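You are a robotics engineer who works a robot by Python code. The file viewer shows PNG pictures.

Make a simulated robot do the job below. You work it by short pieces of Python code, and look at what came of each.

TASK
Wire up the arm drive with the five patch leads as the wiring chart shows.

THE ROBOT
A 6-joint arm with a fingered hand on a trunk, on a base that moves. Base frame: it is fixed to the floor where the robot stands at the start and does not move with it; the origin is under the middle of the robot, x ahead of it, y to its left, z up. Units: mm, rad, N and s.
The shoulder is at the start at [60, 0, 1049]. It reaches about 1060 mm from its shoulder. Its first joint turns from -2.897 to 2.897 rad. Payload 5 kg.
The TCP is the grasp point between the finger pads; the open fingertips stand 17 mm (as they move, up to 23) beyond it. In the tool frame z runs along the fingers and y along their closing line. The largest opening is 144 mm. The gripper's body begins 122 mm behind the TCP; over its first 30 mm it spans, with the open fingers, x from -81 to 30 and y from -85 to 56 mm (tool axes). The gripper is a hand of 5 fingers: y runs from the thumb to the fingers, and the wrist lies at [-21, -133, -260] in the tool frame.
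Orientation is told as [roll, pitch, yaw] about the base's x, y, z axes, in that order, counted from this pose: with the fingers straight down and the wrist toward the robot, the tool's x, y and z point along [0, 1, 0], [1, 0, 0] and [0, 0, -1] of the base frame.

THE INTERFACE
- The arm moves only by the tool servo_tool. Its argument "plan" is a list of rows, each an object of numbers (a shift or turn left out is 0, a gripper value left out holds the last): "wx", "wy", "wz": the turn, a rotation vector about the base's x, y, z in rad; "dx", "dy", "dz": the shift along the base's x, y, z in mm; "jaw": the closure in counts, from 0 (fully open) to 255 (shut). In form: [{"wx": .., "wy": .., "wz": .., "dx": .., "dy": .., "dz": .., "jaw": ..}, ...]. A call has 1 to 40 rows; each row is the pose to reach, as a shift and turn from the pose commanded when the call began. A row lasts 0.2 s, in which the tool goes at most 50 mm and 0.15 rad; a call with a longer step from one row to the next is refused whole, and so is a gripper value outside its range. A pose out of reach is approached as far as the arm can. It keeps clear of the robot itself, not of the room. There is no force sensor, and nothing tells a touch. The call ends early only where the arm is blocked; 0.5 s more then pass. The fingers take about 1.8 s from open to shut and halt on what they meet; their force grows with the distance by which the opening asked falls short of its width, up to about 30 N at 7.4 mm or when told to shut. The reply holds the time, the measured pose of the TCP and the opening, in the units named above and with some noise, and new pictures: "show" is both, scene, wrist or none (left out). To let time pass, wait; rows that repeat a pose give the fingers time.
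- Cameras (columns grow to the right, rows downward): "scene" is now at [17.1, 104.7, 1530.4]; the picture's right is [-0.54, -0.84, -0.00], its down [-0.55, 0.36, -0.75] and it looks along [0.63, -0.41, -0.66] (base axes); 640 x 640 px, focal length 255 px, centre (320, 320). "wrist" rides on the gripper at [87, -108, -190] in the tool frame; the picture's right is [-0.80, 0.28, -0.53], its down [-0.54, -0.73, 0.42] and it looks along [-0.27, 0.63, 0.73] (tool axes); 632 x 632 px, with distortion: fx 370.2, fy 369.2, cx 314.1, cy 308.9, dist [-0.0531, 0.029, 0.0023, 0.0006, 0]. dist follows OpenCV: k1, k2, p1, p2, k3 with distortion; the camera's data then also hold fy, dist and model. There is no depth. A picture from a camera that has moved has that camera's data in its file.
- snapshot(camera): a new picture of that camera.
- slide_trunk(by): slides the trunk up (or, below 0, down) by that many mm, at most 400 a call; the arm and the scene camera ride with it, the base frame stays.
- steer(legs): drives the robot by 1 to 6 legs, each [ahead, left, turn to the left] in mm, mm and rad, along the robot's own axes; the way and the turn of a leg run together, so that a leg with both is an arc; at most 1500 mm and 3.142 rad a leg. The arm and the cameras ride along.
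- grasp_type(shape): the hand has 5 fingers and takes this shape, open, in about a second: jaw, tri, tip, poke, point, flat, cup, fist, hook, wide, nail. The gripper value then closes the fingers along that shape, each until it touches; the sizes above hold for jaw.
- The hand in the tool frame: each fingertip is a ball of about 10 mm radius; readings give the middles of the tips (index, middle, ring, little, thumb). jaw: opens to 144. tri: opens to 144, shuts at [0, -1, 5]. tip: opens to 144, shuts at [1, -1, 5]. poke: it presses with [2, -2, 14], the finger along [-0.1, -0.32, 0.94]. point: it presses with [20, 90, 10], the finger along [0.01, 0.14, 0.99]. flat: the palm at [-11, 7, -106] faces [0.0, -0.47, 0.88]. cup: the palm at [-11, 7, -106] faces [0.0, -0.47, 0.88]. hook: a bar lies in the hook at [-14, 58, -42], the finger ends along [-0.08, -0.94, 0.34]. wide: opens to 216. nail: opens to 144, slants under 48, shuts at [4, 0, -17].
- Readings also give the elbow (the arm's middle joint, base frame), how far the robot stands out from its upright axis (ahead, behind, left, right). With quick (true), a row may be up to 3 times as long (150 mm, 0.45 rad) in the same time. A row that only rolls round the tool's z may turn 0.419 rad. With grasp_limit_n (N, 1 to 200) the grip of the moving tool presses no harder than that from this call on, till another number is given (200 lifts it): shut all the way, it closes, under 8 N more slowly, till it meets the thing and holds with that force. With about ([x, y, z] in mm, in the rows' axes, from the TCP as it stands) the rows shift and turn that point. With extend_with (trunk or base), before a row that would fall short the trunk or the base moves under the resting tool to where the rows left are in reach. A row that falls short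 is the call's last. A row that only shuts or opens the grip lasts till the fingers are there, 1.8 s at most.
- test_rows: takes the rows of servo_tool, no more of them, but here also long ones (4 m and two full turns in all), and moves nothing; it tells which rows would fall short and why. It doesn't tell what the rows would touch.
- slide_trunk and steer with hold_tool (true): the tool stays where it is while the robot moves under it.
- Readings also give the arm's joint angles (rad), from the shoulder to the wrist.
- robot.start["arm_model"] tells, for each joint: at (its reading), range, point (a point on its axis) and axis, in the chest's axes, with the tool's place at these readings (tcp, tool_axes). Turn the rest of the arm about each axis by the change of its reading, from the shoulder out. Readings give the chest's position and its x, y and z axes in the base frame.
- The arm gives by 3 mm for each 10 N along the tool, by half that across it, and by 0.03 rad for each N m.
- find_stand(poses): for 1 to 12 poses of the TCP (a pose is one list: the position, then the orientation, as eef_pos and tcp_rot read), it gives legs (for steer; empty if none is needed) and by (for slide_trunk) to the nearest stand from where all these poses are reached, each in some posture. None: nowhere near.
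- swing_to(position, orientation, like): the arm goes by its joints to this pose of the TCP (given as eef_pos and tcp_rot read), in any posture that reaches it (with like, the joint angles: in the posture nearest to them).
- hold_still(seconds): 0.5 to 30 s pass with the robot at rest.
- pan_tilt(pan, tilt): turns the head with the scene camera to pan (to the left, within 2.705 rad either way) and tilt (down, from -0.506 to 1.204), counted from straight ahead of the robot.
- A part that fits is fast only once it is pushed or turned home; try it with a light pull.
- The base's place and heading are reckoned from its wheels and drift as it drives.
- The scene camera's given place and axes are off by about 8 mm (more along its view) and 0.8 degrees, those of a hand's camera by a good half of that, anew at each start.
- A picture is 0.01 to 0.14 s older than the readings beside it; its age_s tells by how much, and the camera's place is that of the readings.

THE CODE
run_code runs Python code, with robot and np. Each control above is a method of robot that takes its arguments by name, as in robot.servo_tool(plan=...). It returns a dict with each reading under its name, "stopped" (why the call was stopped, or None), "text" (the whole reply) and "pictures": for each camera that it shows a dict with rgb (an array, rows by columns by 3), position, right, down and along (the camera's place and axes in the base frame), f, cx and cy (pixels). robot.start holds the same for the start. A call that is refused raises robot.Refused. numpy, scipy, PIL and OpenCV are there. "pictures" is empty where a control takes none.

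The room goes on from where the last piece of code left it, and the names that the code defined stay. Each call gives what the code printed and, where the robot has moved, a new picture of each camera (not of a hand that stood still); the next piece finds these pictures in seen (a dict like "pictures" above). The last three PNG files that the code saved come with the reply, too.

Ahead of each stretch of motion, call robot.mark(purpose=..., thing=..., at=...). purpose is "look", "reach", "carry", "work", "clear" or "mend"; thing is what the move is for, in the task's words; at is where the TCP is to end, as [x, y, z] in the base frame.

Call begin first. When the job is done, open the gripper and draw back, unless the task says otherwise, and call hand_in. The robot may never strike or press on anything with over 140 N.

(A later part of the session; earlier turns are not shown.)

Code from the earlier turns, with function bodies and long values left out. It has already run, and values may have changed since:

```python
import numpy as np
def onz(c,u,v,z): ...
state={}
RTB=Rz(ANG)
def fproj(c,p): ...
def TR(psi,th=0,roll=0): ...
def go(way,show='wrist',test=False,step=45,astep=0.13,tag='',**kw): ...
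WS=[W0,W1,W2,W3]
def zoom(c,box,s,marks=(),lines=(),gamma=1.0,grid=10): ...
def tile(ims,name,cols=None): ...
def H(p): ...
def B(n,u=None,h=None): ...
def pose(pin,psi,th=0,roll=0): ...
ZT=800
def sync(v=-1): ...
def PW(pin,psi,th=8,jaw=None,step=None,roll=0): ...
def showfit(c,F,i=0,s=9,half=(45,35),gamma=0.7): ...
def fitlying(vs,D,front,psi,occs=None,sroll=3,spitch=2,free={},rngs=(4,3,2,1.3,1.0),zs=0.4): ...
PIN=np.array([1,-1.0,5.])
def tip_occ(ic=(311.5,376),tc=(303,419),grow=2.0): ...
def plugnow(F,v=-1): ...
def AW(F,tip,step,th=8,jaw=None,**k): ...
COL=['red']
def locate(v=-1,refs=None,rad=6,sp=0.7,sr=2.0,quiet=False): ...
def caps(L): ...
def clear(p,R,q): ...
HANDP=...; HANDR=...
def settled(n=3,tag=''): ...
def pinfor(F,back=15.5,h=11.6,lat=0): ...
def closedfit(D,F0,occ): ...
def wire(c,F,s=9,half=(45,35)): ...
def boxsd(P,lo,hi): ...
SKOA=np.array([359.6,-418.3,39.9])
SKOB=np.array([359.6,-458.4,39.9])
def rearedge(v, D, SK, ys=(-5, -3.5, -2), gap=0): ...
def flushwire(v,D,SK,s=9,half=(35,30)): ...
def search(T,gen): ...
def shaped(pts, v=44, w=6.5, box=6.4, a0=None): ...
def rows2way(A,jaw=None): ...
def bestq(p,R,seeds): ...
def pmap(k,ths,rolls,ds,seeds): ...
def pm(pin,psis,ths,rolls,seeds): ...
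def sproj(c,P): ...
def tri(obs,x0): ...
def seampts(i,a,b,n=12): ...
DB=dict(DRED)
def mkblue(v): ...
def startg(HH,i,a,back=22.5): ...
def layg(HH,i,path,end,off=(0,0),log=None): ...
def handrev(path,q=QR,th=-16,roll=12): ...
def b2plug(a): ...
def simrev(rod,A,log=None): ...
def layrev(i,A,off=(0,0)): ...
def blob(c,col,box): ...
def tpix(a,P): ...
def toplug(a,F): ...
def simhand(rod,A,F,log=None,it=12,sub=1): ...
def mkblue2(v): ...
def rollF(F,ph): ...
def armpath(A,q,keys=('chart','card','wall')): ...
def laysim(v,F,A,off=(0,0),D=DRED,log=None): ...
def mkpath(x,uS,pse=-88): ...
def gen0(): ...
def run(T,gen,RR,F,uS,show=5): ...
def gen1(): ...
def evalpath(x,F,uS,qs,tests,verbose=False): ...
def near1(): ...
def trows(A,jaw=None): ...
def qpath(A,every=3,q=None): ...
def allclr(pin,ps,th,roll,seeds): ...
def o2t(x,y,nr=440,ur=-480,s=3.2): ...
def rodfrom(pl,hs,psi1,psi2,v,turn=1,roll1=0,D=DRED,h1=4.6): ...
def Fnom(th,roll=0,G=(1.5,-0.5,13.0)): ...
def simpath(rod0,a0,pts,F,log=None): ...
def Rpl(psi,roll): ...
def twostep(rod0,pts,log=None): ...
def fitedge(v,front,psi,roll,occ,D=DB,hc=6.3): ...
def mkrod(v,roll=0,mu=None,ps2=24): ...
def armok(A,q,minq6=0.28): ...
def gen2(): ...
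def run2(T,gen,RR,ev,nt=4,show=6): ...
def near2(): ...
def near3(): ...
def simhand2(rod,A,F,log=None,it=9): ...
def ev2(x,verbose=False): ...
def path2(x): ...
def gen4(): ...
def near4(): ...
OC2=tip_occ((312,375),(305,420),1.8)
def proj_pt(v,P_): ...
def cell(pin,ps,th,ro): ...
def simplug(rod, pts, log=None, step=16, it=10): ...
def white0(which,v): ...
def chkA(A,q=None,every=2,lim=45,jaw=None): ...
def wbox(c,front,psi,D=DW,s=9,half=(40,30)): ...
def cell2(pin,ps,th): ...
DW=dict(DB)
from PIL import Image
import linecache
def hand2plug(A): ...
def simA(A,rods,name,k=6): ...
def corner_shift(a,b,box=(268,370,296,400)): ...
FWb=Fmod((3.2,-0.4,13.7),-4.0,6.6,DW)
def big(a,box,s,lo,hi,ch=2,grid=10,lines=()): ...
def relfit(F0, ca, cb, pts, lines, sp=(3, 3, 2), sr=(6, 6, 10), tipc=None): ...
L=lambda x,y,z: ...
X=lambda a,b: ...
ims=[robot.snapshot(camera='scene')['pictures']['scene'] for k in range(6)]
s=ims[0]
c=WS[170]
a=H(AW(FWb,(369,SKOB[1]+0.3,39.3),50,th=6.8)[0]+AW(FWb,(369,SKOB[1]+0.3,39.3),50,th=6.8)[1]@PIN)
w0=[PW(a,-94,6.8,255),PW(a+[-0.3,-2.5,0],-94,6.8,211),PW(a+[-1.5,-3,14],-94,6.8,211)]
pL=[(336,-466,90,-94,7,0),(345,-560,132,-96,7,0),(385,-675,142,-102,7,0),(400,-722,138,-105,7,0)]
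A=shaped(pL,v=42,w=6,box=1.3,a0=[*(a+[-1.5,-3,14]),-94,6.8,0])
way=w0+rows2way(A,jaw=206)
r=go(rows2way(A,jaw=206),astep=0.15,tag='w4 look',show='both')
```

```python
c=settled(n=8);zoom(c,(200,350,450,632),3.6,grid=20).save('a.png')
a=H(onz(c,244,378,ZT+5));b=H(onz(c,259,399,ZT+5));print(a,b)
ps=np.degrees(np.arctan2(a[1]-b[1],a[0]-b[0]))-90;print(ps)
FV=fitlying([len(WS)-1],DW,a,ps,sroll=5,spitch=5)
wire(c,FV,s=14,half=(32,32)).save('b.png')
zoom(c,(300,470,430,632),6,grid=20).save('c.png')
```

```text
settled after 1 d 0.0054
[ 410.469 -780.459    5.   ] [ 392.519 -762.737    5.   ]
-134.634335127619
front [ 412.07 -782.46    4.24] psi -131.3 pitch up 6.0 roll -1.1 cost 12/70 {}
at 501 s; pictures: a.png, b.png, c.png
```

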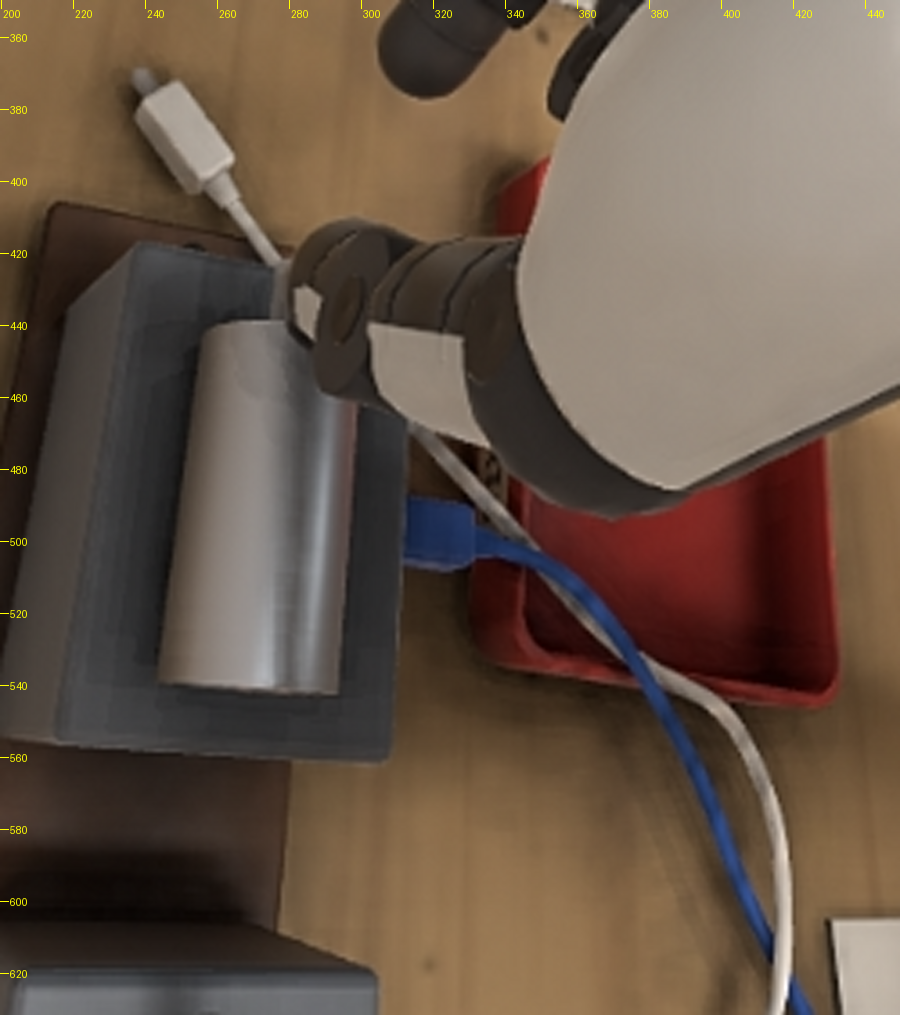

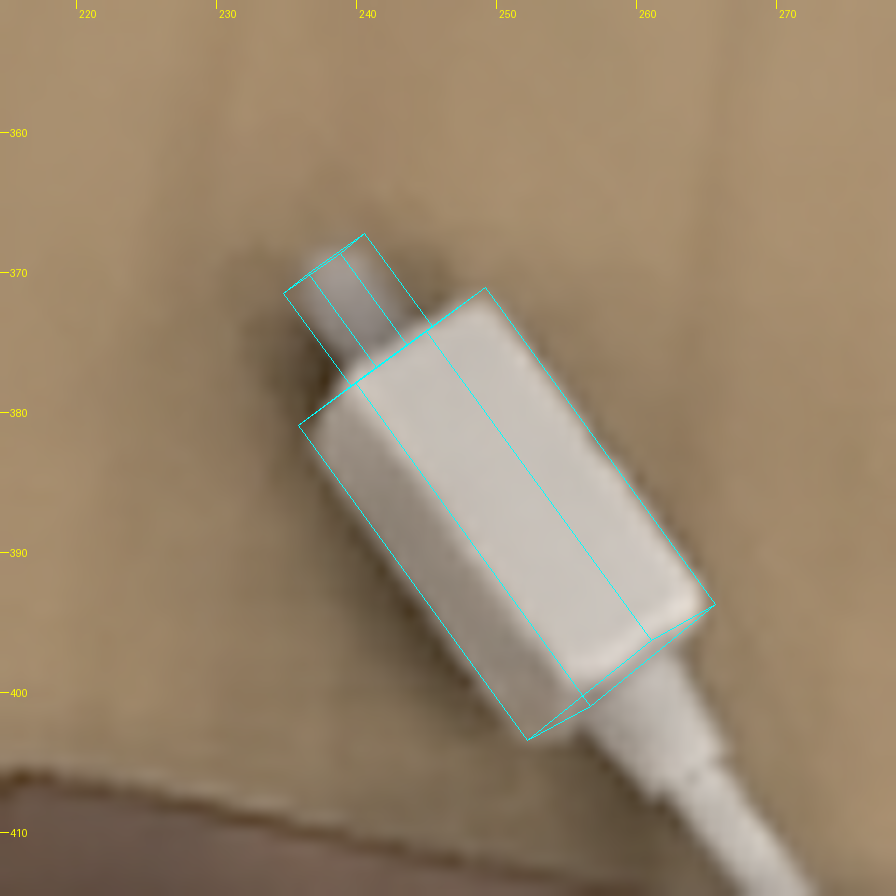

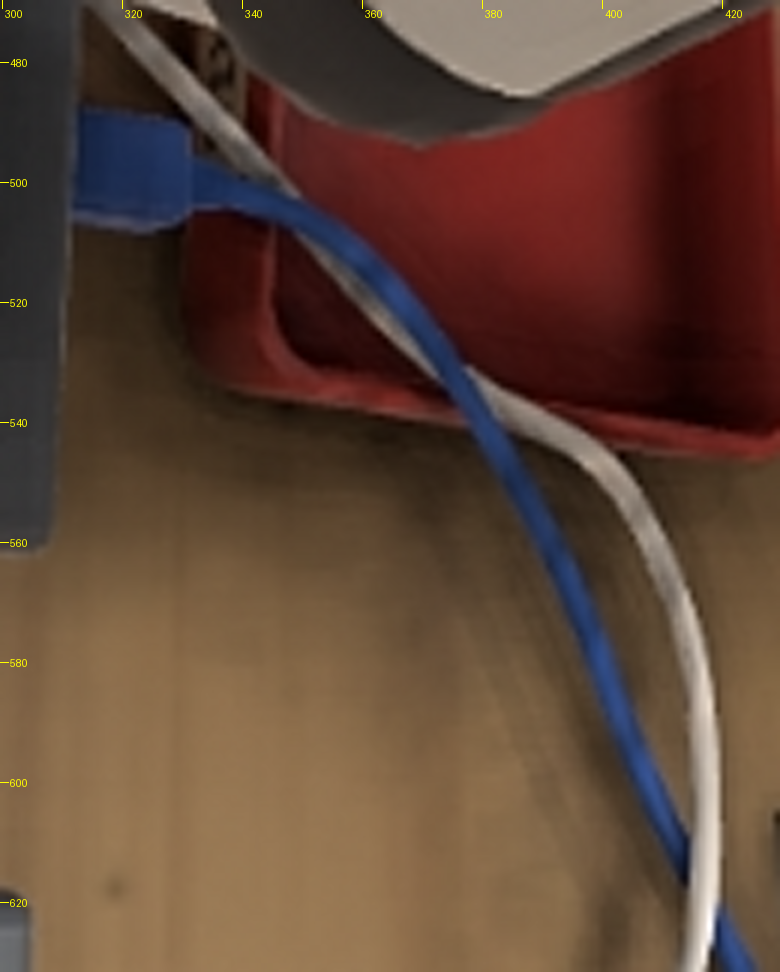

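```python
import re
ks=[k for k in linecache.cache if k.startswith('code') and re.search(r'HANDP(,HANDR)?\s*=',''.join(linecache.cache[k][2]))]
print(ks)
src=''.join(linecache.cache[ks[-2] if len(ks)>1 and 'linecache' in ''.join(linecache.cache[ks[-1]][2]) else ks[-1]][2]);print(src[:3500])
for gi in range(len(HANDP)//6): print(gi,HANDP[gi*6].round(),HANDP[gi*6+5].round(),HANDR[gi*6],HANDR[gi*6+5])
g=pinfor(FV,17,12,0);print(g)
qq=np.array(state['r']['joint angles'])
for ro in(-20,-10,0,10,20):
    row=[]
    for th in(-35,-25,-15,-5,0,8):
        q,e,o=clear(*pose(g,-132,th,ro),qq);q,e,o=clear(*pose(g,-132,th,ro),q);o2=sorted(o.items(),key=lambda kv:kv[1][0])[:2]
        row.append(' '.join('%s%3.0f(%d)'%(k[:2],v[0],v[1]) for k,v in o2)+('!' if e>1 else ''))
    print(ro,' | '.join(row))
```

```text
['code76', 'code80']

HANDP,HANDR=caps([((0,-20,4),(2,-36,-22),11,14),((2,-36,-22),(0,-55,-62),14,16),((0,-55,-62),(0,-62,-130),18,31),((1,19,6),(4,28,-15),10,11),((4,28,-15),(10,40,-42),11,12),((10,40,-42),(19,42,-92),12,15),
 ((-5,28,-48),(-58,16,-58),13,13),((-10,0,-58),(-54,-15,-76),12,12),((15,40,-105),(-65,38,-110),17,17),((5,0,-150),(-52,0,-150),32,32),((5,-55,-170),(-52,-55,-170),32,32),((-21,-60,-163),(-21,-133,-260),45,52),(CAMP,CAMP+[0,-15,-15],24,24),(CAMP,(20,-110,-225),8,8)])
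sync()
way=[PW((245,-293,55),-171,8,jaw=217),PW((230.8,-297.3,28),-171,8,jaw=217,step=20),PW((230.8,-297.3,11.6),-171,8,jaw=217,step=8)];check(way)
r=go(way,tag='redB down');print(r['fingertips']);locate(refs=[45],rad=6)
Fb=fitlying([len(WS)-1],DRED,Fb['front'],Fb['psi'],occs=[tip_occ((315,368),(300,427))],sroll=5,spitch=2);showfit(WS[-1],Fb,0,s=9).save('a.png')

0 [  0. -20.   4.] [  2. -36. -22.] 11.0 14.0
1 [  2. -36. -22.] [  0. -55. -62.] 14.0 16.0
2 [  0. -55. -62.] [   0.  -62. -130.] 18.0 31.0
3 [ 1. 19.  6.] [  4.  28. -15.] 10.0 11.0
4 [  4.  28. -15.] [ 10.  40. -42.] 11.0 12.0
5 [ 10.  40. -42.] [ 19.  42. -92.] 12.0 15.0
6 [ -5.  28. -48.] [-58.  16. -58.] 13.0 13.0
7 [-10.   0. -58.] [-54. -15. -76.] 12.0 12.0
8 [  15.   40. -105.] [ -65.   38. -110.] 17.0 17.0
9 [   5.    0. -150.] [ -52.    0. -150.] 32.0 32.0
10 [   5.  -55. -170.] [ -52.  -55. -170.] 32.0 32.0
11 [ -21.  -60. -163.] [ -21. -133. -260.] 45.0 52.0
12 [  87. -108. -190.] [  87. -123. -205.] 24.0 24.0
13 [  87. -108. -190.] [  20. -110. -225.] 8.0 8.0
[ 399.302 -771.239   12.   ]
-20 ch-27(14) wa-17(11)! | ch-28(14) un -8(7)! | un -9(7) ch  5(14) | un-10(7) wa 29(12) | un -9(7) wa 39(12) | un-10(7) tr 43(6)
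-10 ch-26(14) wa -8(12)! | ch-25(14) un  3(7)! | un -7(7) wa 26(12) | un -9(7) wa 47(12) | un-10(7) tr 48(6) | un-11(7) tr 38(6)
0 ch-34(14) wa  5(12)! | ch-32(14) un 15(7)! | un  3(7) ca 43(8) | un -7(7) ca 44(8) | un -5(7) tr 42(6) | un-11(1) tr 32(6)
10 ch-39(14) wa 22(12)! | ch -3(14) un 21(0) | un 14(7) ca 26(9) | un  7(7) ca 27(9) | un  1(2) ca 29(9) | un-11(2) tr 25(6)
20 ch-42(14) ca  8(9)! | ca  2(9) un 25(0) | ca  4(9) un 23(0) | ca  5(9) un 14(2) | ca  6(9) un  8(2) | un -1(2) ca 16(9)
at 501 s; pictures: none, as the robot has not moved
```

```python
c=WS[172]
for nm,uv,h in[('top back right',(237,417),68),('top back left',(215.5,556),68),('top front left',(308,561),68),('top front edge',(313,470),68),('board corner',(214,405.5),10.3),('board end',(268,416),10.3),('foot corner',(220,311),1.3),('cyl end',(268,439),98)]: print(nm,H(onz(c,*uv,ZT+h)).round(1))
HP,HR=caps([((0,-22,4),(2,-37,-22),11,14),((2,-37,-22),(0,-55,-62),14,16),((0,-55,-62),(0,-62,-130),18,31),((1,21,6),(4,29,-15),10,11),((4,29,-15),(10,40,-42),11,12),((10,40,-42),(19,42,-92),12,15),
 ((-5,28,-48),(-58,16,-58),13,13),((-12,-3,-65),(-53,-10,-85),12,12),((15,40,-105),(-65,38,-110),17,17)])
MB=[(np.array([359.6,-722.7,-50]),np.array([425,-634.5,68.])),(np.array([353.5,-748,-50]),np.array([431,-35,10.3])),(np.array([377,-708,-50]),np.array([408,-646,99.])),(np.array([390,-724,81]),np.array([395,-700,87.]))]
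def gclr(pin,ps,th,ro,boxes=MB):
    p,R=pose(pin,ps,th,ro);P=H(p+HP@R.T);d=np.min([boxsd(P,lo,hi)[0] for lo,hi in boxes],0)-HR;return d.reshape(-1,6).min(1).round().astype(int)
for back in(17,19):
  g=pinfor(FV,back,12.3,0)
  for th in(7,0,-5,-10,-15,-20):
    q,e,o=clear(*pose(g,-132,th,0),qq);q,e,o=clear(*pose(g,-132,th,0),q);print(back,th,gclr(g,-132,th,0),q.round(2),'e%.0f'%e,{k:'%.0f(%d)'%v for k,v in o.items() if v[0]<45 and k!='units'})
MB2=[(np.array([359.6,-602.7,-50]),np.array([425,-514.3,68.])),(np.array([377,-588,-50]),np.array([408,-526,99.])),(np.array([359.6,-484,-50]),np.array([425,-50,74.]))]
for back in(17,19):
  for th in(7,0,-5,-10,-15):
    g=(359.6-back,-558.4,48);q,e,o=clear(*pose(g,-92,th,0),qq);q,e,o=clear(*pose(g,-92,th,0),q);print('ins',back,th,gclr(g,-92,th,0,MB2),q.round(2),'e%.0f'%e,{k:'%.0f(%d)'%v for k,v in o.items() if v[0]<45 and k!='units'})
```

```text
top back right [ 425.9 -721.9   68. ]
top back left [ 425.4 -633.8   68. ]
top front left [ 361.5 -633.9   68. ]
top front edge [ 360.9 -692.7   68. ]
board corner [ 434.8 -746.1   10.3]
board end [ 383.1 -746.3   10.3]
foot corner [ 446.9 -849.7    1.3]
cyl end [ 409.7 -701.9   98. ]
17 7 [-4 -9 -6 30 40 63 14 12 54] [ 0.36  0.98  0.    1.41 -1.1   1.25  2.12] e0 {'tray': '33(6)', 'card': '44(8)'}
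17 0 [-3 -2 -1 30 41 65 15 12 60] [ 0.38  1.04  0.    1.27 -1.05  1.39  1.89] e0 {'tray': '43(6)', 'card': '44(8)'}
17 -5 [-3  3  3 30 42 67 17 14 62] [ 0.39  1.1   0.    1.15 -1.05  1.52  1.74] e0 {'card': '44(8)'}
17 -10 [-3  8  8 29 43 68 22 17 65] [ 0.4   1.17  0.    1.02 -1.06  1.66  1.57] e0 {'card': '44(8)'}
17 -15 [-3 12 13 29 44 69 27 22 69] [ 0.41  1.26  0.    0.86 -1.1   1.82  1.4 ] e0 {'wall': '44(12)', 'card': '43(8)'}
17 -20 [-3 13 18 29 45 70 32 27 72] [ 0.42  1.37  0.    0.64 -1.19  2.03  1.19] e0 {'chart': '37(14)', 'wall': '33(12)', 'card': '42(8)'}
19 7 [ -5 -10  -7  28  39  62  14  12  54] [ 0.36  0.97  0.    1.42 -1.1   1.24  2.13] e0 {'tray': '32(6)', 'card': '44(8)'}
19 0 [-5 -4 -3 28 40 64 15 12 60] [ 0.38  1.04  0.    1.28 -1.05  1.39  1.9 ] e0 {'tray': '42(6)', 'card': '44(8)'}
19 -5 [-5  1  2 28 41 66 17 14 62] [ 0.39  1.09  0.    1.16 -1.04  1.51  1.74] e0 {'card': '44(8)'}
19 -10 [-4  6  6 28 42 67 21 17 64] [ 0.4   1.16  0.    1.03 -1.06  1.65  1.58] e0 {'card': '44(8)'}
19 -15 [-4 10 11 28 43 68 26 21 68] [ 0.41  1.25  0.    0.87 -1.1   1.81  1.41] e0 {'card': '44(8)'}
19 -20 [-4 13 16 28 43 69 31 26 72] [ 0.42  1.36  0.    0.66 -1.18  2.01  1.2 ] e0 {'chart': '40(14)', 'wall': '34(12)', 'card': '42(8)'}
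ins 17 7 [ 5  5 32  7  7 20 31 46 53] [ 0.02  0.55  0.    2.15 -1.38  0.84  2.41] e0 {}
ins 17 0 [ 2  2 25  4  4 16 28 39 47] [ 0.02  0.59  0.    2.05 -1.24  0.94  2.15] e0 {}
ins 17 -5 [ 0  0 20  2  2 11 24 34 43] [ 0.02  0.62  0.    1.97 -1.17  1.03  1.99] e0 {}
ins 17 -10 [-2 -2 16  1 -1  7 19 28 39] [ 0.02  0.67  0.    1.89 -1.13  1.12  1.84] e0 {}
ins 17 -15 [-4 -4 12 -1 -3  4 15 23 36] [ 0.03  0.71  0.    1.81 -1.1   1.23  1.7 ] e0 {}
ins 19 7 [ 7  7 33  9  9 21 32 48 54] [ 0.02  0.54  0.    2.15 -1.38  0.83  2.42] e0 {}
ins 19 0 [ 4  4 27  6  6 17 29 41 48] [ 0.02  0.58  0.    2.05 -1.24  0.94  2.15] e0 {}
ins 19 -5 [ 2  2 22  4  3 13 26 36 43] [ 0.02  0.62  0.    1.98 -1.17  1.02  1.99] e0 {}
ins 19 -10 [ 0  0 17  3  1  9 21 30 40] [ 0.02  0.66  0.    1.9  -1.13  1.12  1.84] e0 {}
ins 19 -15 [-3 -3 13  1 -1  5 17 25 36] [ 0.03  0.71  0.    1.81 -1.1   1.22  1.7 ] e0 {}
at 501 s; pictures: none, as the robot has not moved
```

```python
HANDP[42:48]=np.linspace([-12,-3,-65],[-53,-10,-85],6)
MB[1]=(np.array([353.5,-747,-50]),np.array([434,-35,10.3]))
def rep(g,ps,th,lim=40):
    q,e,o=clear(*pose(g,ps,th,0),qq);q,e,o=clear(*pose(g,ps,th,0),q);print(np.round(g,1),ps,th,gclr(g,ps,th,0),q.round(2)[[0,1,3,4,5,6]],'e%.0f'%e,{k:'%.0f(%d)'%v for k,v in o.items() if v[0]<lim and k!='units'})
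for push,ps in((12,-140),(18,-145),(24,-149),(30,-153),(24,-160),(24,-135)):
    piv=np.array([412,-782.5])-80*np.array([0.743,-0.669]);an=np.radians(-132-np.degrees(push/75));fr=piv+80*np.array([-np.sin(an),np.cos(an)]);x=np.array([-np.sin(np.radians(ps)),np.cos(np.radians(ps))])
    rep(np.r_[fr-17*x,12.3],ps,7)
def pin_from_thumb(t,ps,th,y=-23.5):
    R=RTB.T@TR(ps,th);d=R@(PIN-np.array([0,y,4]));return np.array([t[0]+d[0],t[1]+d[1]])
print('nudge start')
for ps in(-140,-148,-155):
    for th in(7,0):
        g=np.r_[pin_from_thumb((420.5,-762.5),ps,th,-22),13];rep(g,ps,th)
```

```text
[ 391.8 -778.3   12.3] -140 7 [ 5  2  0 36 45 66 15 13 55] [ 0.38  1.01  1.34 -1.07  1.35  2.13] e0 {'tray': '32(6)', 'card': '35(8)'}
[ 387.8 -781.2   12.3] -145 7 [ 9  7  5 37 45 66 15 12 55] [ 0.39  1.04  1.29 -1.05  1.42  2.14] e0 {'tray': '32(6)', 'card': '32(8)'}
[ 383.4 -783.9   12.3] -149 7 [13 12 10 38 46 67 15 13 55] [ 0.4   1.05  1.25 -1.03  1.47  2.15] e0 {'tray': '31(6)', 'card': '30(8)'}
[ 378.8 -786.3   12.3] -153 7 [17 17 15 39 47 67 16 14 56] [ 0.41  1.07  1.22 -1.02  1.52  2.16] e0 {'tray': '28(4)', 'card': '27(5)'}
[ 386.3 -782.5   12.3] -160 7 [16 20 18 33 40 61 -1  0 42] [ 0.41  1.13  1.1  -1.01  1.65  2.16] e0 {'tray': '34(4)', 'card': '37(5)'}
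[ 380.1 -786.5   12.3] -135 7 [11  6  3 45 54 74 35 21 70] [ 0.4   0.97  1.43 -1.09  1.25  2.14] e0 {'tray': '26(6)', 'card': '22(8)'}
nudge start
[ 405.1 -776.9   13. ] -140 7 [ 4  6  5 34 44 65  5  3 48] [ 0.37  1.04  1.28 -1.07  1.38  2.1 ] e0 {}
[ 405.1 -776.8   13. ] -140 0 [ 5 13 12 34 45 68  9  8 51] [ 0.39  1.11  1.13 -1.04  1.54  1.88] e0 {}
[ 403.3 -774.6   13. ] -148 7 [ 5 10  9 29 39 60 -5 -5 39] [ 0.37  1.09  1.19 -1.04  1.51  2.12] e0 {}
[ 403.2 -774.5   13. ] -148 0 [ 5 17 17 29 40 64  1  3 43] [ 0.4   1.16  1.04 -1.02  1.66  1.9 ] e0 {}
[ 401.9 -772.4   13. ] -155 7 [  5  13  13  25  34  56 -12 -10  32] [ 0.38  1.13  1.11 -1.02  1.61  2.13] e0 {}
[ 401.9 -772.3   13. ] -155 0 [ 5 18 20 25 36 59 -4  0 35] [ 0.41  1.2   0.96 -1.01  1.76  1.92] e0 {}
at 501 s; pictures: none, as the robot has not moved
```

```python
sync()
pD=[(404,-765,128,-118,3,0),(406,-785,85,-134,-2,0),(405,-781,48,-140,-3,0),(405,-778.5,30,-140,-3,0)]
A=shaped(pD,v=30,w=6.5,box=1.3)
q=qq
for a_ in A:
    q,e,o=clear(*pose(a_[:3],*a_[3:6]),q);print(a_.round(),gclr(a_[:3],*a_[3:6]),q.round(2)[[0,1,3,4,5,6]],{k:'%.0f(%d)'%v for k,v in o.items() if v[0]<40 and k!='units'})
print(trows(A))
```

```text
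[ 401. -733.  136. -108.    6.    0.] [ 28  50  86  47  68  95  87  95 140] [ 0.32  0.6   1.72 -1.15  1.07  1.88] {}
[ 403. -753.  133. -113.    4.    0.] [ 32  48  83  56  76 104  91  97 143] [ 0.35  0.67  1.61 -1.12  1.18  1.83] {'card': '37(5)'}
[ 404. -767.  126. -119.    3.    0.] [ 38  48  78  63  81 107  90  96 142] [ 0.37  0.75  1.48 -1.1   1.3   1.78] {'card': '23(5)'}
[ 405. -777.  113. -126.    0.    0.] [ 39  47  71  66  81 105  82  91 134] [ 0.38  0.84  1.35 -1.09  1.43  1.74] {'card': '13(8)'}
[ 406. -784.   94. -132.   -1.    0.] [ 39  45  61  66  78  99  69  79 119] [ 0.4   0.94  1.23 -1.08  1.54  1.71] {'card': '11(8)'}
[ 406. -784.   70. -137.   -3.    0.] [32 34 49 66 72 88 50 59 96] [ 0.41  1.03  1.12 -1.07  1.63  1.72] {'card': '18(8)'}
[ 405. -780.   41. -140.   -3.    0.] [23 22 34 46 64 80 33 33 72] [ 0.41  1.1   1.07 -1.05  1.65  1.75] {'card': '30(8)'}
[ 405. -778.   30. -140.   -3.    0.] [16 19 26 39 56 78 24 24 64] [ 0.4   1.12  1.07 -1.05  1.63  1.76] {'card': '35(8)'}
(8, 'every row is in reach\nfingertips at the last pose, as now bent (base frame): [[861.0, -548.0, 830.0], [883.0, -526.0, 903.0], [875.0, -505.0, 915.0], [869.0, -490.0, 926.0], [904.0, -524.0, 832.0]]')
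at 501 s; pictures: scene, wrist
```

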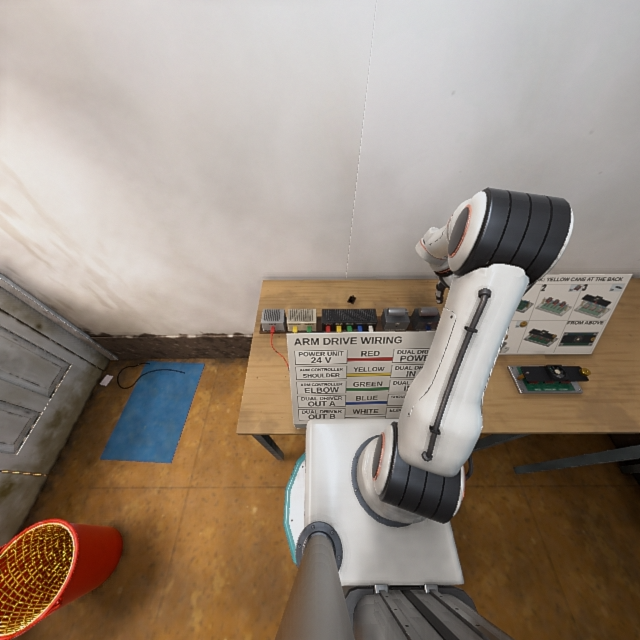

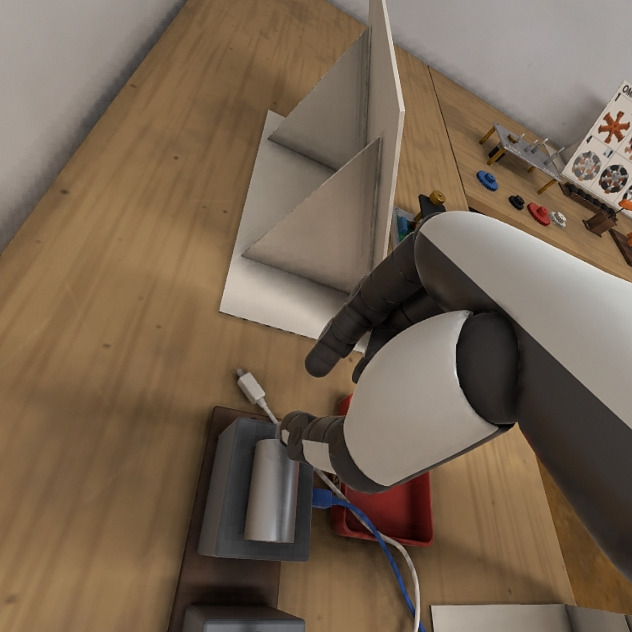

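```python
pD=[(406,-750,124,-118,3,0),(408,-770,85,-134,-2,0),(406,-777,50,-140,-3,0),(405,-778,30,-140,-3,0)]
A=shaped(pD,v=30,w=6.5,box=1.3)
q=qq;mn=99
for a_ in A:
    q,e,o=clear(*pose(a_[:3],*a_[3:6]),q);gc=gclr(a_[:3],*a_[3:6]);mn=min(mn,gc.min(),*[v[0] for k,v in o.items() if k!='units']);print(a_.round(),gc.min(),{k:'%.0f(%d)'%v for k,v in o.items() if v[0]<40 and k!='units'})
assert mn>14
way=rows2way(A,jaw=210)
robot.mark(purpose='reach',thing='second white plug',at=[float(x) for x in way[-1][0]])
r=go(way,astep=0.15,tag='w4 pre');c=settled();locate(refs=[172,117,118,151],sp=1.5,sr=3);print(r['fingertips'])
FV2=fitlying([len(WS)-1],DW,FV['front'],FV['psi'],occs=[tip_occ((316,366),(298,426),1.5)],sroll=4,spitch=4);showfit(c,FV2,0).save('a.png')
FV2=fitlying([172,len(WS)-1],DW,FV['front'],FV['psi'],occs=[None,tip_occ((316,366),(298,426),1.5)],sroll=4,spitch=4,zs=1)
```

```text
[ 402. -729.  136. -108.    6.    0.] 26 {}
[ 404. -742.  130. -113.    4.    0.] 24 {}
[ 406. -752.  122. -119.    3.    0.] 24 {'card': '39(5)'}
[ 407. -760.  109. -126.    0.    0.] 27 {'card': '31(8)'}
[ 408. -767.   93. -132.   -1.    0.] 27 {'card': '26(8)'}
[ 407. -774.   70. -137.   -3.    0.] 23 {'card': '26(8)'}
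[ 406. -777.   41. -140.   -3.    0.] 20 {'card': '32(8)'}
[ 405. -778.   30. -140.   -3.    0.] 16 {'card': '36(8)'}
t 504.2 T [ 402.  -777.1   34.8] err [-1.5  1.3 -0.2] [-0. -2.  5.] w 26.3 q [0.398, 1.101, 0.0, 1.086, -1.04, 1.62, 1.775]
W 173
settled after 1 d 0.0026
locate 173 specks 1 obs 11 med 1.62 dp [ 1.336  0.237 -1.067  1.047 -0.05   1.362] sd [0.761 0.944 1.096 2.793 2.984 2.718]
pin [ 404.47 -778.94   29.62] psi -139.64 th -2.77 roll -0.09
[[-0.1, 22.8, 5.7], [-11.5, -4.9, -67.6], [-34.2, -10.2, -77.9], [-51.5, -11.8, -88.0], [-0.3, -24.0, 3.4]]
front [ 411.73 -782.11    4.34] psi -134.1 pitch up -0.4 roll 1.3 cost 4/59 {}
front [ 411.95 -782.22    4.44] psi -133.4 pitch up 1.3 roll 0.8 cost 18/127 {}
at 504 s; pictures: scene, wrist, a.png
```

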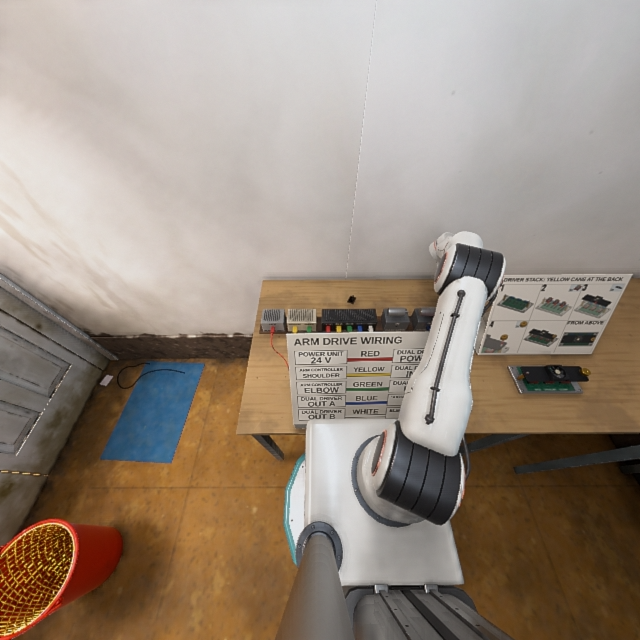

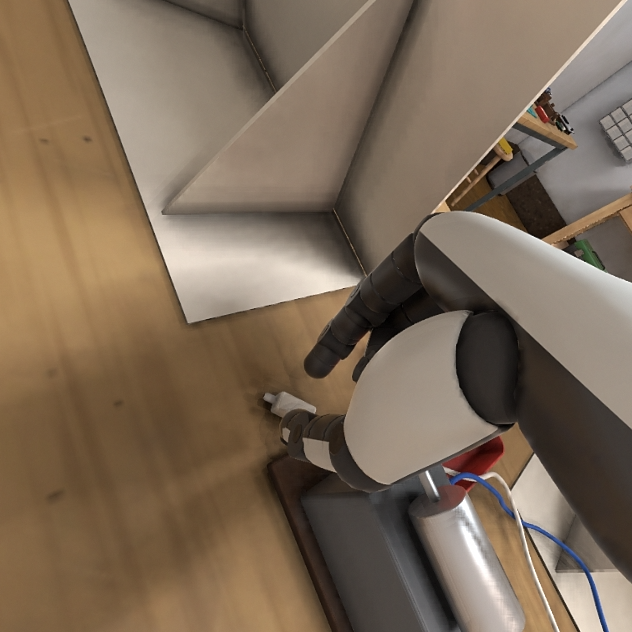

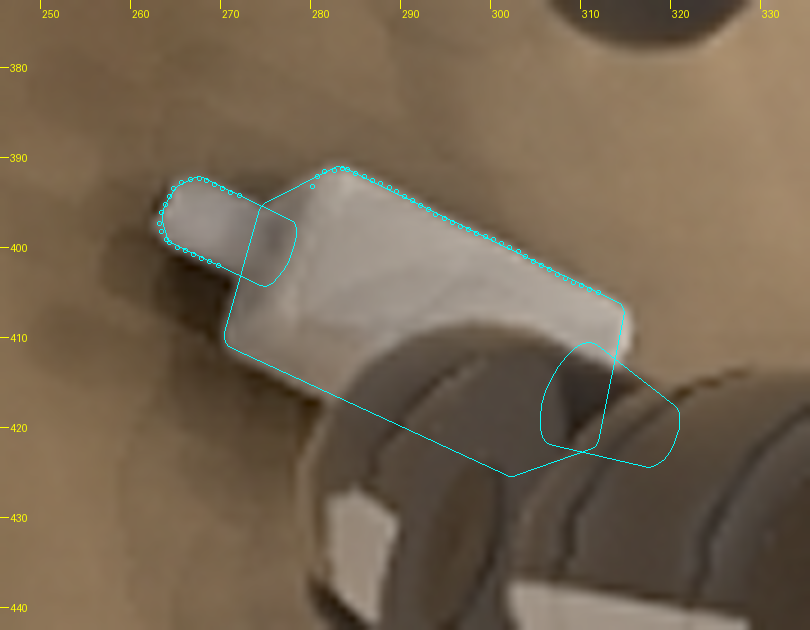

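```python
sync()
def TP(t,h,ps,th): return [*pin_from_thumb(t,ps,th,-24),h,ps,th,0]
pts=[TP((419,-762),21,-140,-3),TP((419,-762),12.9,-140,-3),TP((416,-765.3),12.9,-140.5,-2),TP((407,-774.5),12.9,-144,2),TP((396.5,-783.5),12.9,-149,6),TP((396.5,-783.5),12.9,-149,6),TP((400.5,-779.5),16,-150,7),[381,-786,27,-150,7,0]]
q=np.array(state['r']['joint angles'])
for a_ in np.array(pts):
    q,e,o=clear(*pose(a_[:3],*a_[3:6]),q);gc=gclr(a_[:3],*a_[3:6]);print(a_.round(1),gc,{k:'%.0f(%d)'%v for k,v in o.items() if v[0]<30 and k!='units'})
way=rows2way(np.array(pts),jaw=210);way[-1]=way[-1][:2]+(205,50)
robot.mark(purpose='work',thing='second white plug: nudge clear of the motor',at=[float(x) for x in way[4][0]])
r=go(way,astep=0.15,tag='w4 nudge');c=settled();locate(refs=[173,172],sp=1.5,sr=3);print(r['fingertips'])
Image.fromarray(c['rgb'][330:470,230:370]).resize((840,840),Image.BICUBIC).save('a.png')
```

```text
[ 402.  -777.5   21.  -140.    -3.     0. ] [ 9 15 18 36 50 75 18 17 60] {}
[ 402.  -777.5   12.9 -140.    -3.     0. ] [ 6 14 14 35 46 70 13 12 56] {}
[ 398.9 -780.7   12.9 -140.5   -2.     0. ] [ 9 15 14 38 49 72 16 14 59] {}
[ 389.  -788.9   12.9 -144.     2.     0. ] [17 18 16 45 54 76 21 21 62] {'card': '24(8)'}
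[ 377.4 -796.3   12.9 -149.     6.     0. ] [25 25 23 51 58 78 27 21 64] {'tray': '30(4)', 'card': '15(8)'}
[ 377.4 -796.3   12.9 -149.     6.     0. ] [25 25 23 51 58 78 27 21 64] {'tray': '30(4)', 'card': '15(8)'}
[ 381.1 -792.    16.  -150.     7.     0. ] [22 21 19 46 55 75 20 19 61] {'card': '21(8)'}
[ 381. -786.   27. -150.    7.    0.] [22 20 20 43 55 76 20 17 66] {'card': '24(5)'}
t 506.3 T [ 377.2 -781.1   31.7] err [-1.4  4.3 -0.1] [ 1. -1. -5.] w 28.0 q [0.393, 1.021, 0.0, 1.269, -1.03, 1.497, 2.14]
W 174
settled after 1 d 0.0028
locate 174 specks 1 obs 6 med 1.06 dp [ 0.337  0.378  0.157 -0.001 -0.026 -1.143] sd [0.582 0.737 0.711 2.472 2.974 1.865]
pin [ 380.42 -782.59   27.08] psi -150.37 th 6.87 roll -0.01
[[1.4, 23.7, 5.6], [-11.5, -4.9, -67.6], [-34.2, -10.2, -77.9], [-51.5, -11.8, -88.0], [0.3, -26.8, 3.8]]
at 506 s; pictures: scene, wrist, a.png
```

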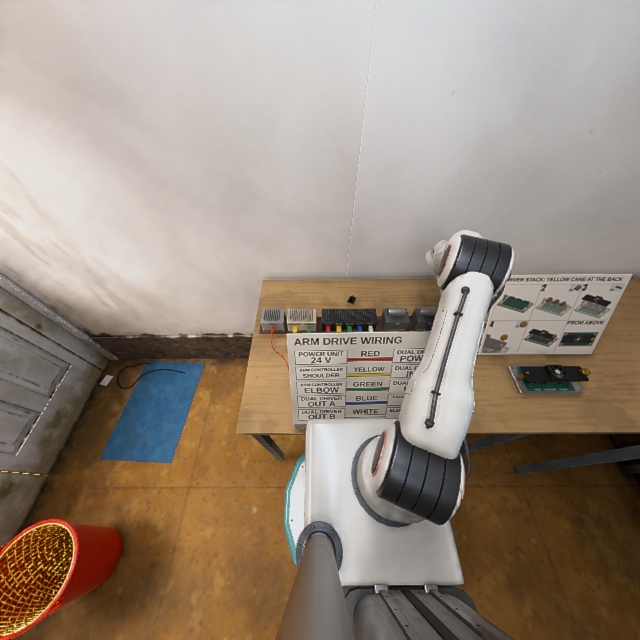

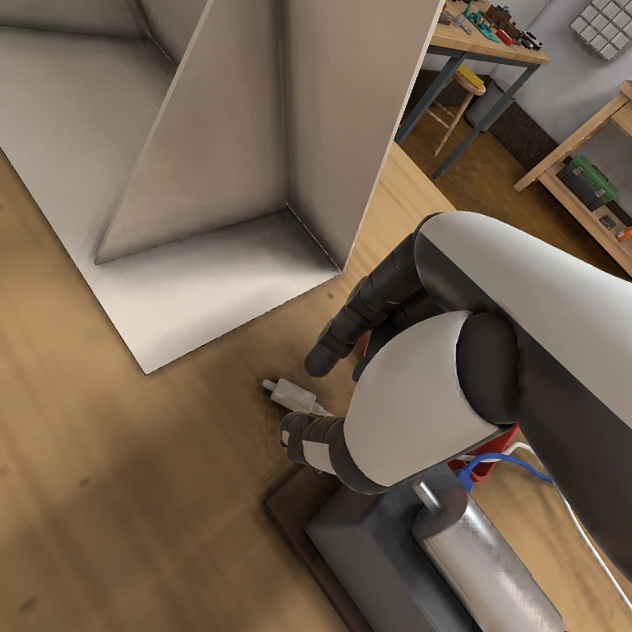

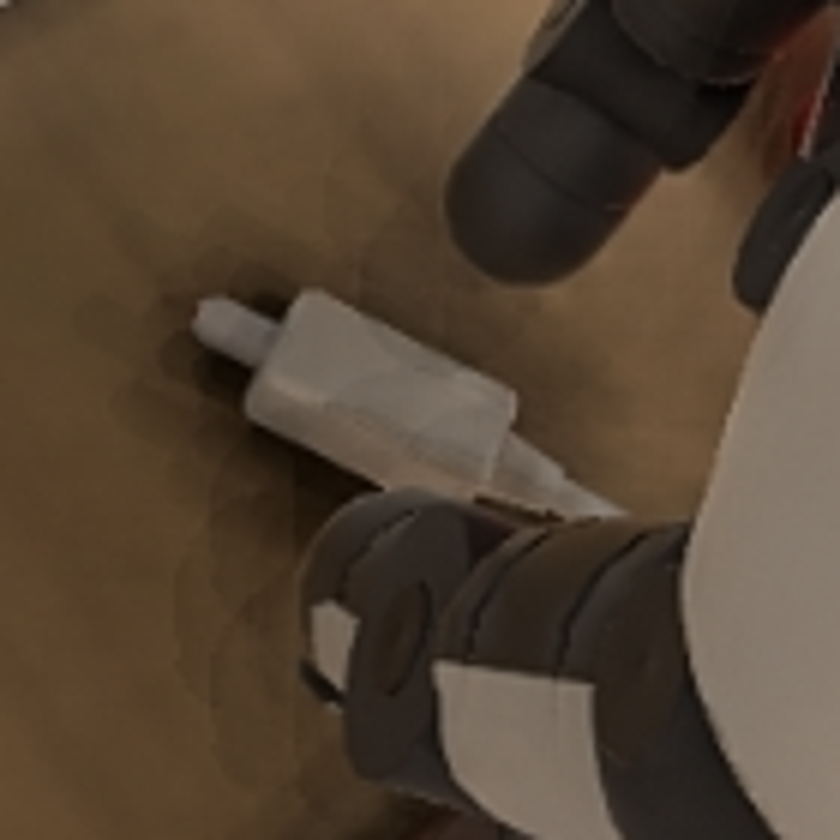

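```python
c=settled(n=8)
def projT(c,P): return fproj(c,np.atleast_2d(B(P)))[0]
LM={'foot':(446.9,-849.7,1.3),'board':(434.8,-746.1,10.3),'mbr':(425.9,-721.9,68)}
ims=[]
for nm,P in LM.items():
    for v in (174,173,172,151,162,155):
        x,y=projT(WS[v],P)
        ims.append(zoom(WS[v],(x-12,y-12,x+12,y+12),8,marks=[(x,y)],grid=10) if 14<x<618 and 14<y<618 else Image.new('RGB',(192,192)))
tile(ims,'a.png',cols=6)
```

```text
settled after 1 d 0.0058
at 506 s; pictures: a.png
```

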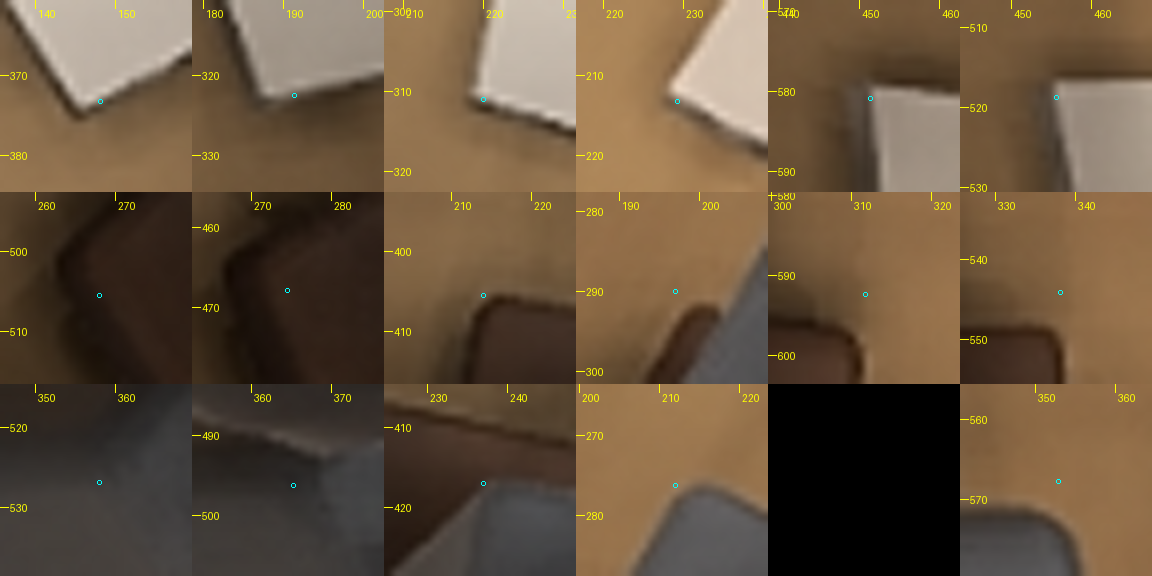

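```python
locate(173,refs=[172,155,159,162,163,117,118,151],sp=0.6,sr=2.5);locate(174,refs=[173,172,155,159,162,163,117,118,151],sp=0.6,sr=2.5);sync()
c=WS[-1]
a=H(onz(c,276,389,ZT+5));b=H(onz(c,311,405,ZT+5));ps=np.degrees(np.arctan2(a[1]-b[1],a[0]-b[0]))-90;print(a,b,ps)
DW=dict(DB);DW['L']=27.8
FV3=fitlying([174],DW,a,ps,occs=[tip_occ((316,366),(298,426),1.5)],sroll=4,spitch=4);wire(c,FV3).save('b.png');showfit(c,FV3,0).save('a.png')
FV3=fitlying([174],DW,FV3['front'],FV3['psi'],occs=[tip_occ((316,366),(298,426),1.5)],sroll=2,spitch=1)
g=pinfor(FV3,17,12.5,-0.5);qq=np.array(state['r']['joint angles'])
for th in(7,4,2): rep(g,round(FV3['psi'],1),th)
```

```text
locate 173 specks 1 obs 27 med 2.03 dp [ 0.829  0.134 -0.631  2.587 -0.19   3.299] sd [0.431 0.449 0.506 2.015 2.473 1.922]
pin [ 403.99 -779.12   30.06] psi -139.53 th -2.85 roll -0.14
locate 174 specks 0 obs 24 med 1.93 dp [-0.073 -0.12   0.068 -0.237  0.058 -0.356] sd [0.458 0.462 0.558 2.379 2.49  2.293]
pin [ 380.1  -783.15   26.99] psi -150.32 th 6.88 roll 0.00
[ 384.708 -797.653    5.   ] [ 370.087 -774.659    5.   ] -147.54885206968547
front [ 384.34 -798.91    4.36] psi -150.8 pitch up -2.0 roll 1.8 cost 8/64 {}
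front [ 384.29 -798.91    4.39] psi -149.8 pitch up -0.2 roll 0.5 cost 7/60 {}
[ 376.2 -784.    12.5] -149.8 7 [14 12 10 38 46 67 21 14 59] [ 0.4   1.04  1.28 -1.03  1.46  2.16] e0 {'tray': '27(4)', 'card': '27(5)'}
[ 376.2 -784.    12.5] -149.8 4 [14 15 13 38 47 68 21 18 61] [ 0.42  1.07  1.22 -1.02  1.52  2.07] e0 {'tray': '28(4)', 'card': '24(8)'}
[ 376.2 -784.    12.5] -149.8 2 [14 17 15 38 47 69 21 19 63] [ 0.42  1.08  1.18 -1.01  1.56  2.01] e0 {'tray': '28(4)', 'card': '22(8)'}
at 506 s; pictures: b.png, a.png
```

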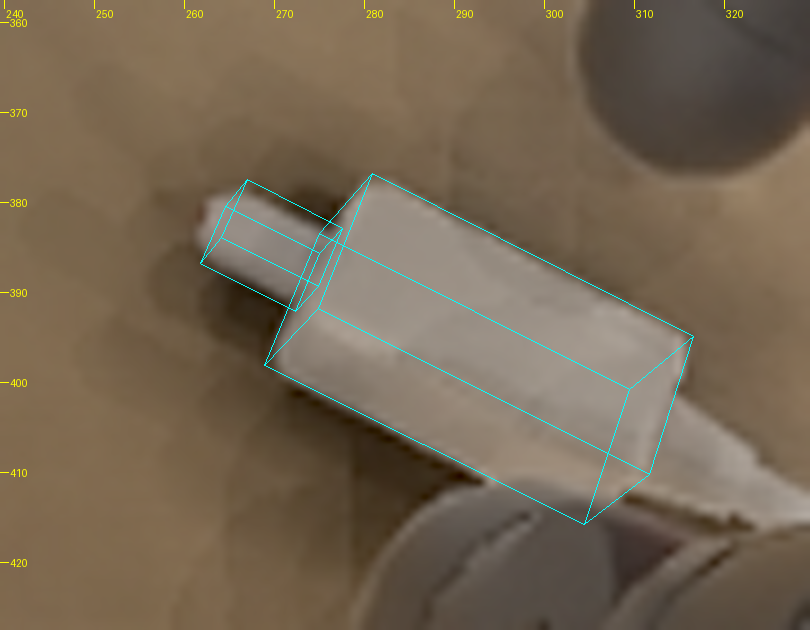

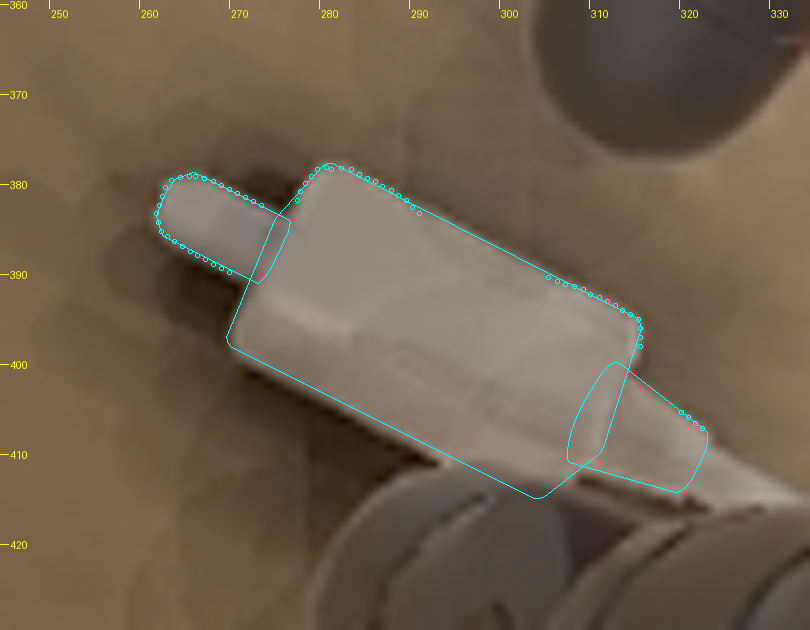

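```python
ps=-150.3;th=6.8;g=np.array([376.2,-785.2,11.8])
way=[PW((g[0]+1,g[1],21),ps,th,207),PW((g[0],g[1],14.5),ps,th,209),PW(g,ps,th,209),PW(g,ps,th,209)]
robot.mark(purpose='reach',thing='second white plug',at=[float(x) for x in way[-1][0]])
r=go(way,tag='w4 down',grasp_limit_n=14);c=settled(n=6);locate(refs=[174,173],sp=0.6,sr=2.5);print(r['fingertips'])
FV4=fitlying([len(WS)-1],DW,FV3['front'],FV3['psi'],occs=[tip_occ((316,366),(298,424),1.5)],sroll=2,spitch=1);showfit(c,FV4,0).save('a.png');print(pinfor(FV4,17,12.5,-0.5))
```

```text
t 507.2 T [ 376.  -783.3   18.1] err [1.7 0.8 1.5] [ 2.  1. -1.] w 26.2 q [0.4, 1.047, 0.0, 1.26, -1.028, 1.478, 2.154]
W 175
settled after 1 d 0.0032
locate 175 specks 0 obs 23 med 0.59 dp [-0.782 -0.807 -0.257 -0.922  0.462 -0.725] sd [0.225 0.228 0.396 1.707 2.014 1.161]
pin [ 378.18 -786.14   12.78] psi -150.36 th 6.78 roll -0.09
[[-0.1, 22.7, 6.5], [-11.5, -4.9, -67.6], [-34.2, -10.2, -77.9], [-51.5, -11.8, -88.0], [-0.5, -25.3, 4.2]]
front [ 384.41 -798.77    4.31] psi -149.3 pitch up 0.0 roll 0.0 cost 0/27 {}
[ 376.168 -783.896   12.5  ]
at 507 s; pictures: scene, wrist, a.png
```

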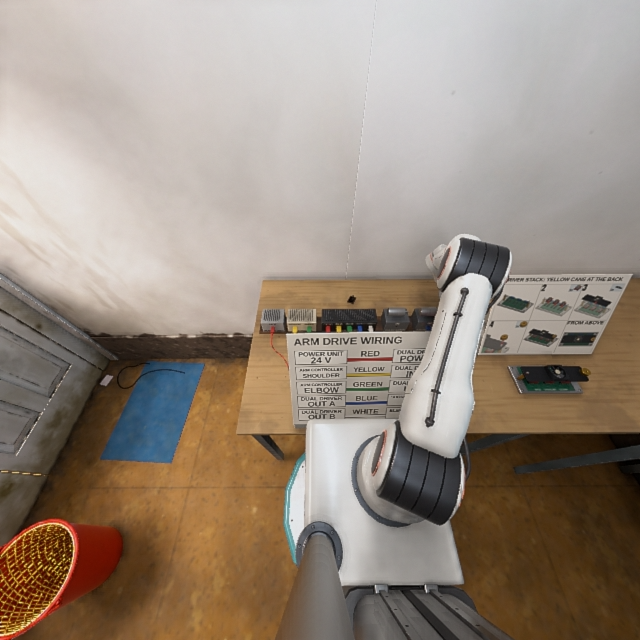

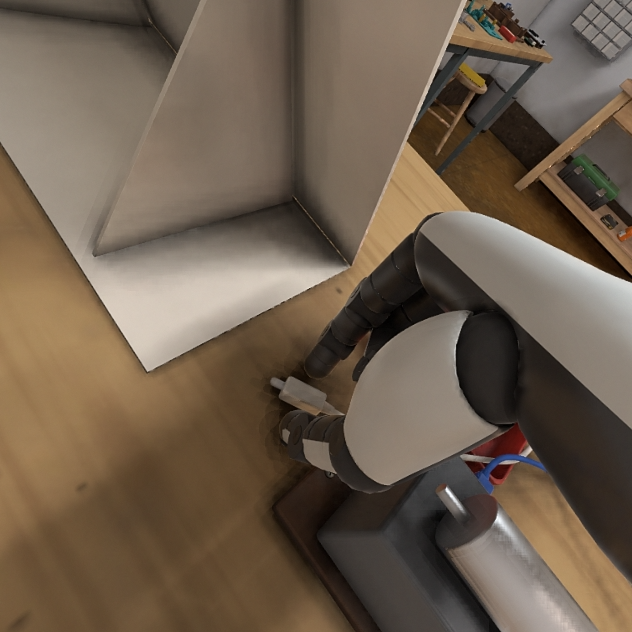

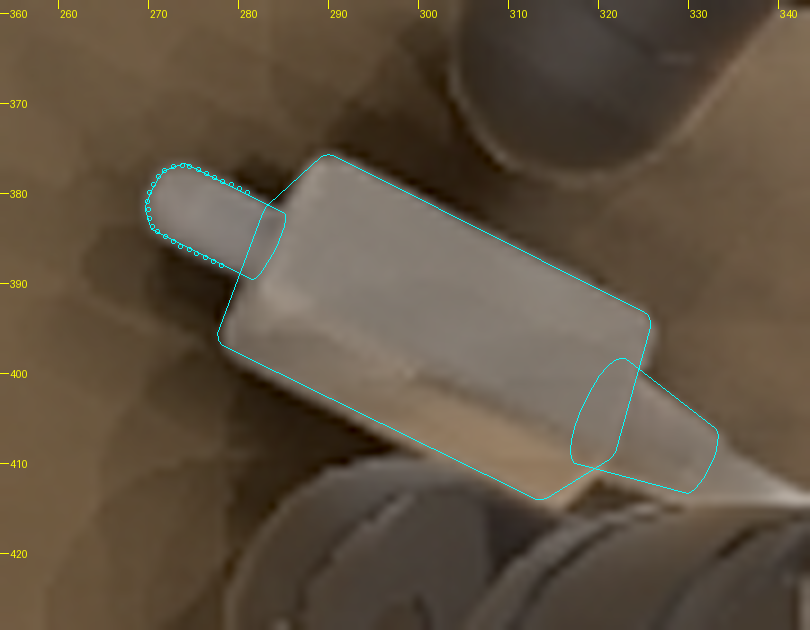

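```python
g=np.array([374.0,-782.3,11.5])
way=[PW(g,ps,th,210),PW(g,ps,th,210),PW(g,ps,th,255),PW(g,ps,th,255),PW(g,ps,th,255),PW(g,ps,th,255)]
r=go(way,tag='w4 close',grasp_limit_n=14);c=settled(n=6);locate(refs=[175,174],sp=0.6,sr=2.5);print(r['fingertips'])
FV5=closedfit(DW,FV4,OC2);big(c['rgb'],(262,365,335,410),15,20,130).save('b.png')
```

```text
t 509.0 T [ 373.4 -780.1   17.4] err [1.3 1.1 1.1] [ 2.  1. -1.] w 8.7 q [0.396, 1.038, 0.0, 1.279, -1.025, 1.47, 2.164]
W 176
settled after 1 d 0.0044
locate 176 specks 0 obs 51 med 0.58 dp [-0.408 -0.171  0.897  3.864  1.216  0.082] sd [0.107 0.109 0.162 0.957 1.228 0.619]
pin [ 375.22 -783.15   12.34] psi -150.35 th 6.66 roll -0.04
[[2.1, 11.8, 6.4], [-11.9, -4.9, -73.1], [-35.3, -10.3, -82.9], [-51.5, -10.6, -92.1], [0.4, -17.0, 4.0]]
front [ 385.17 -798.45    4.33] psi -141.8 pitch up -0.5 roll 0.9 cost 3/35 {}
G [ 3.45  0.17 13.22] tip [27.1  -3.43 16.19] ypr [-8.6  7.2  0.7]
at 509 s; pictures: scene, wrist, a.png, b.png
```

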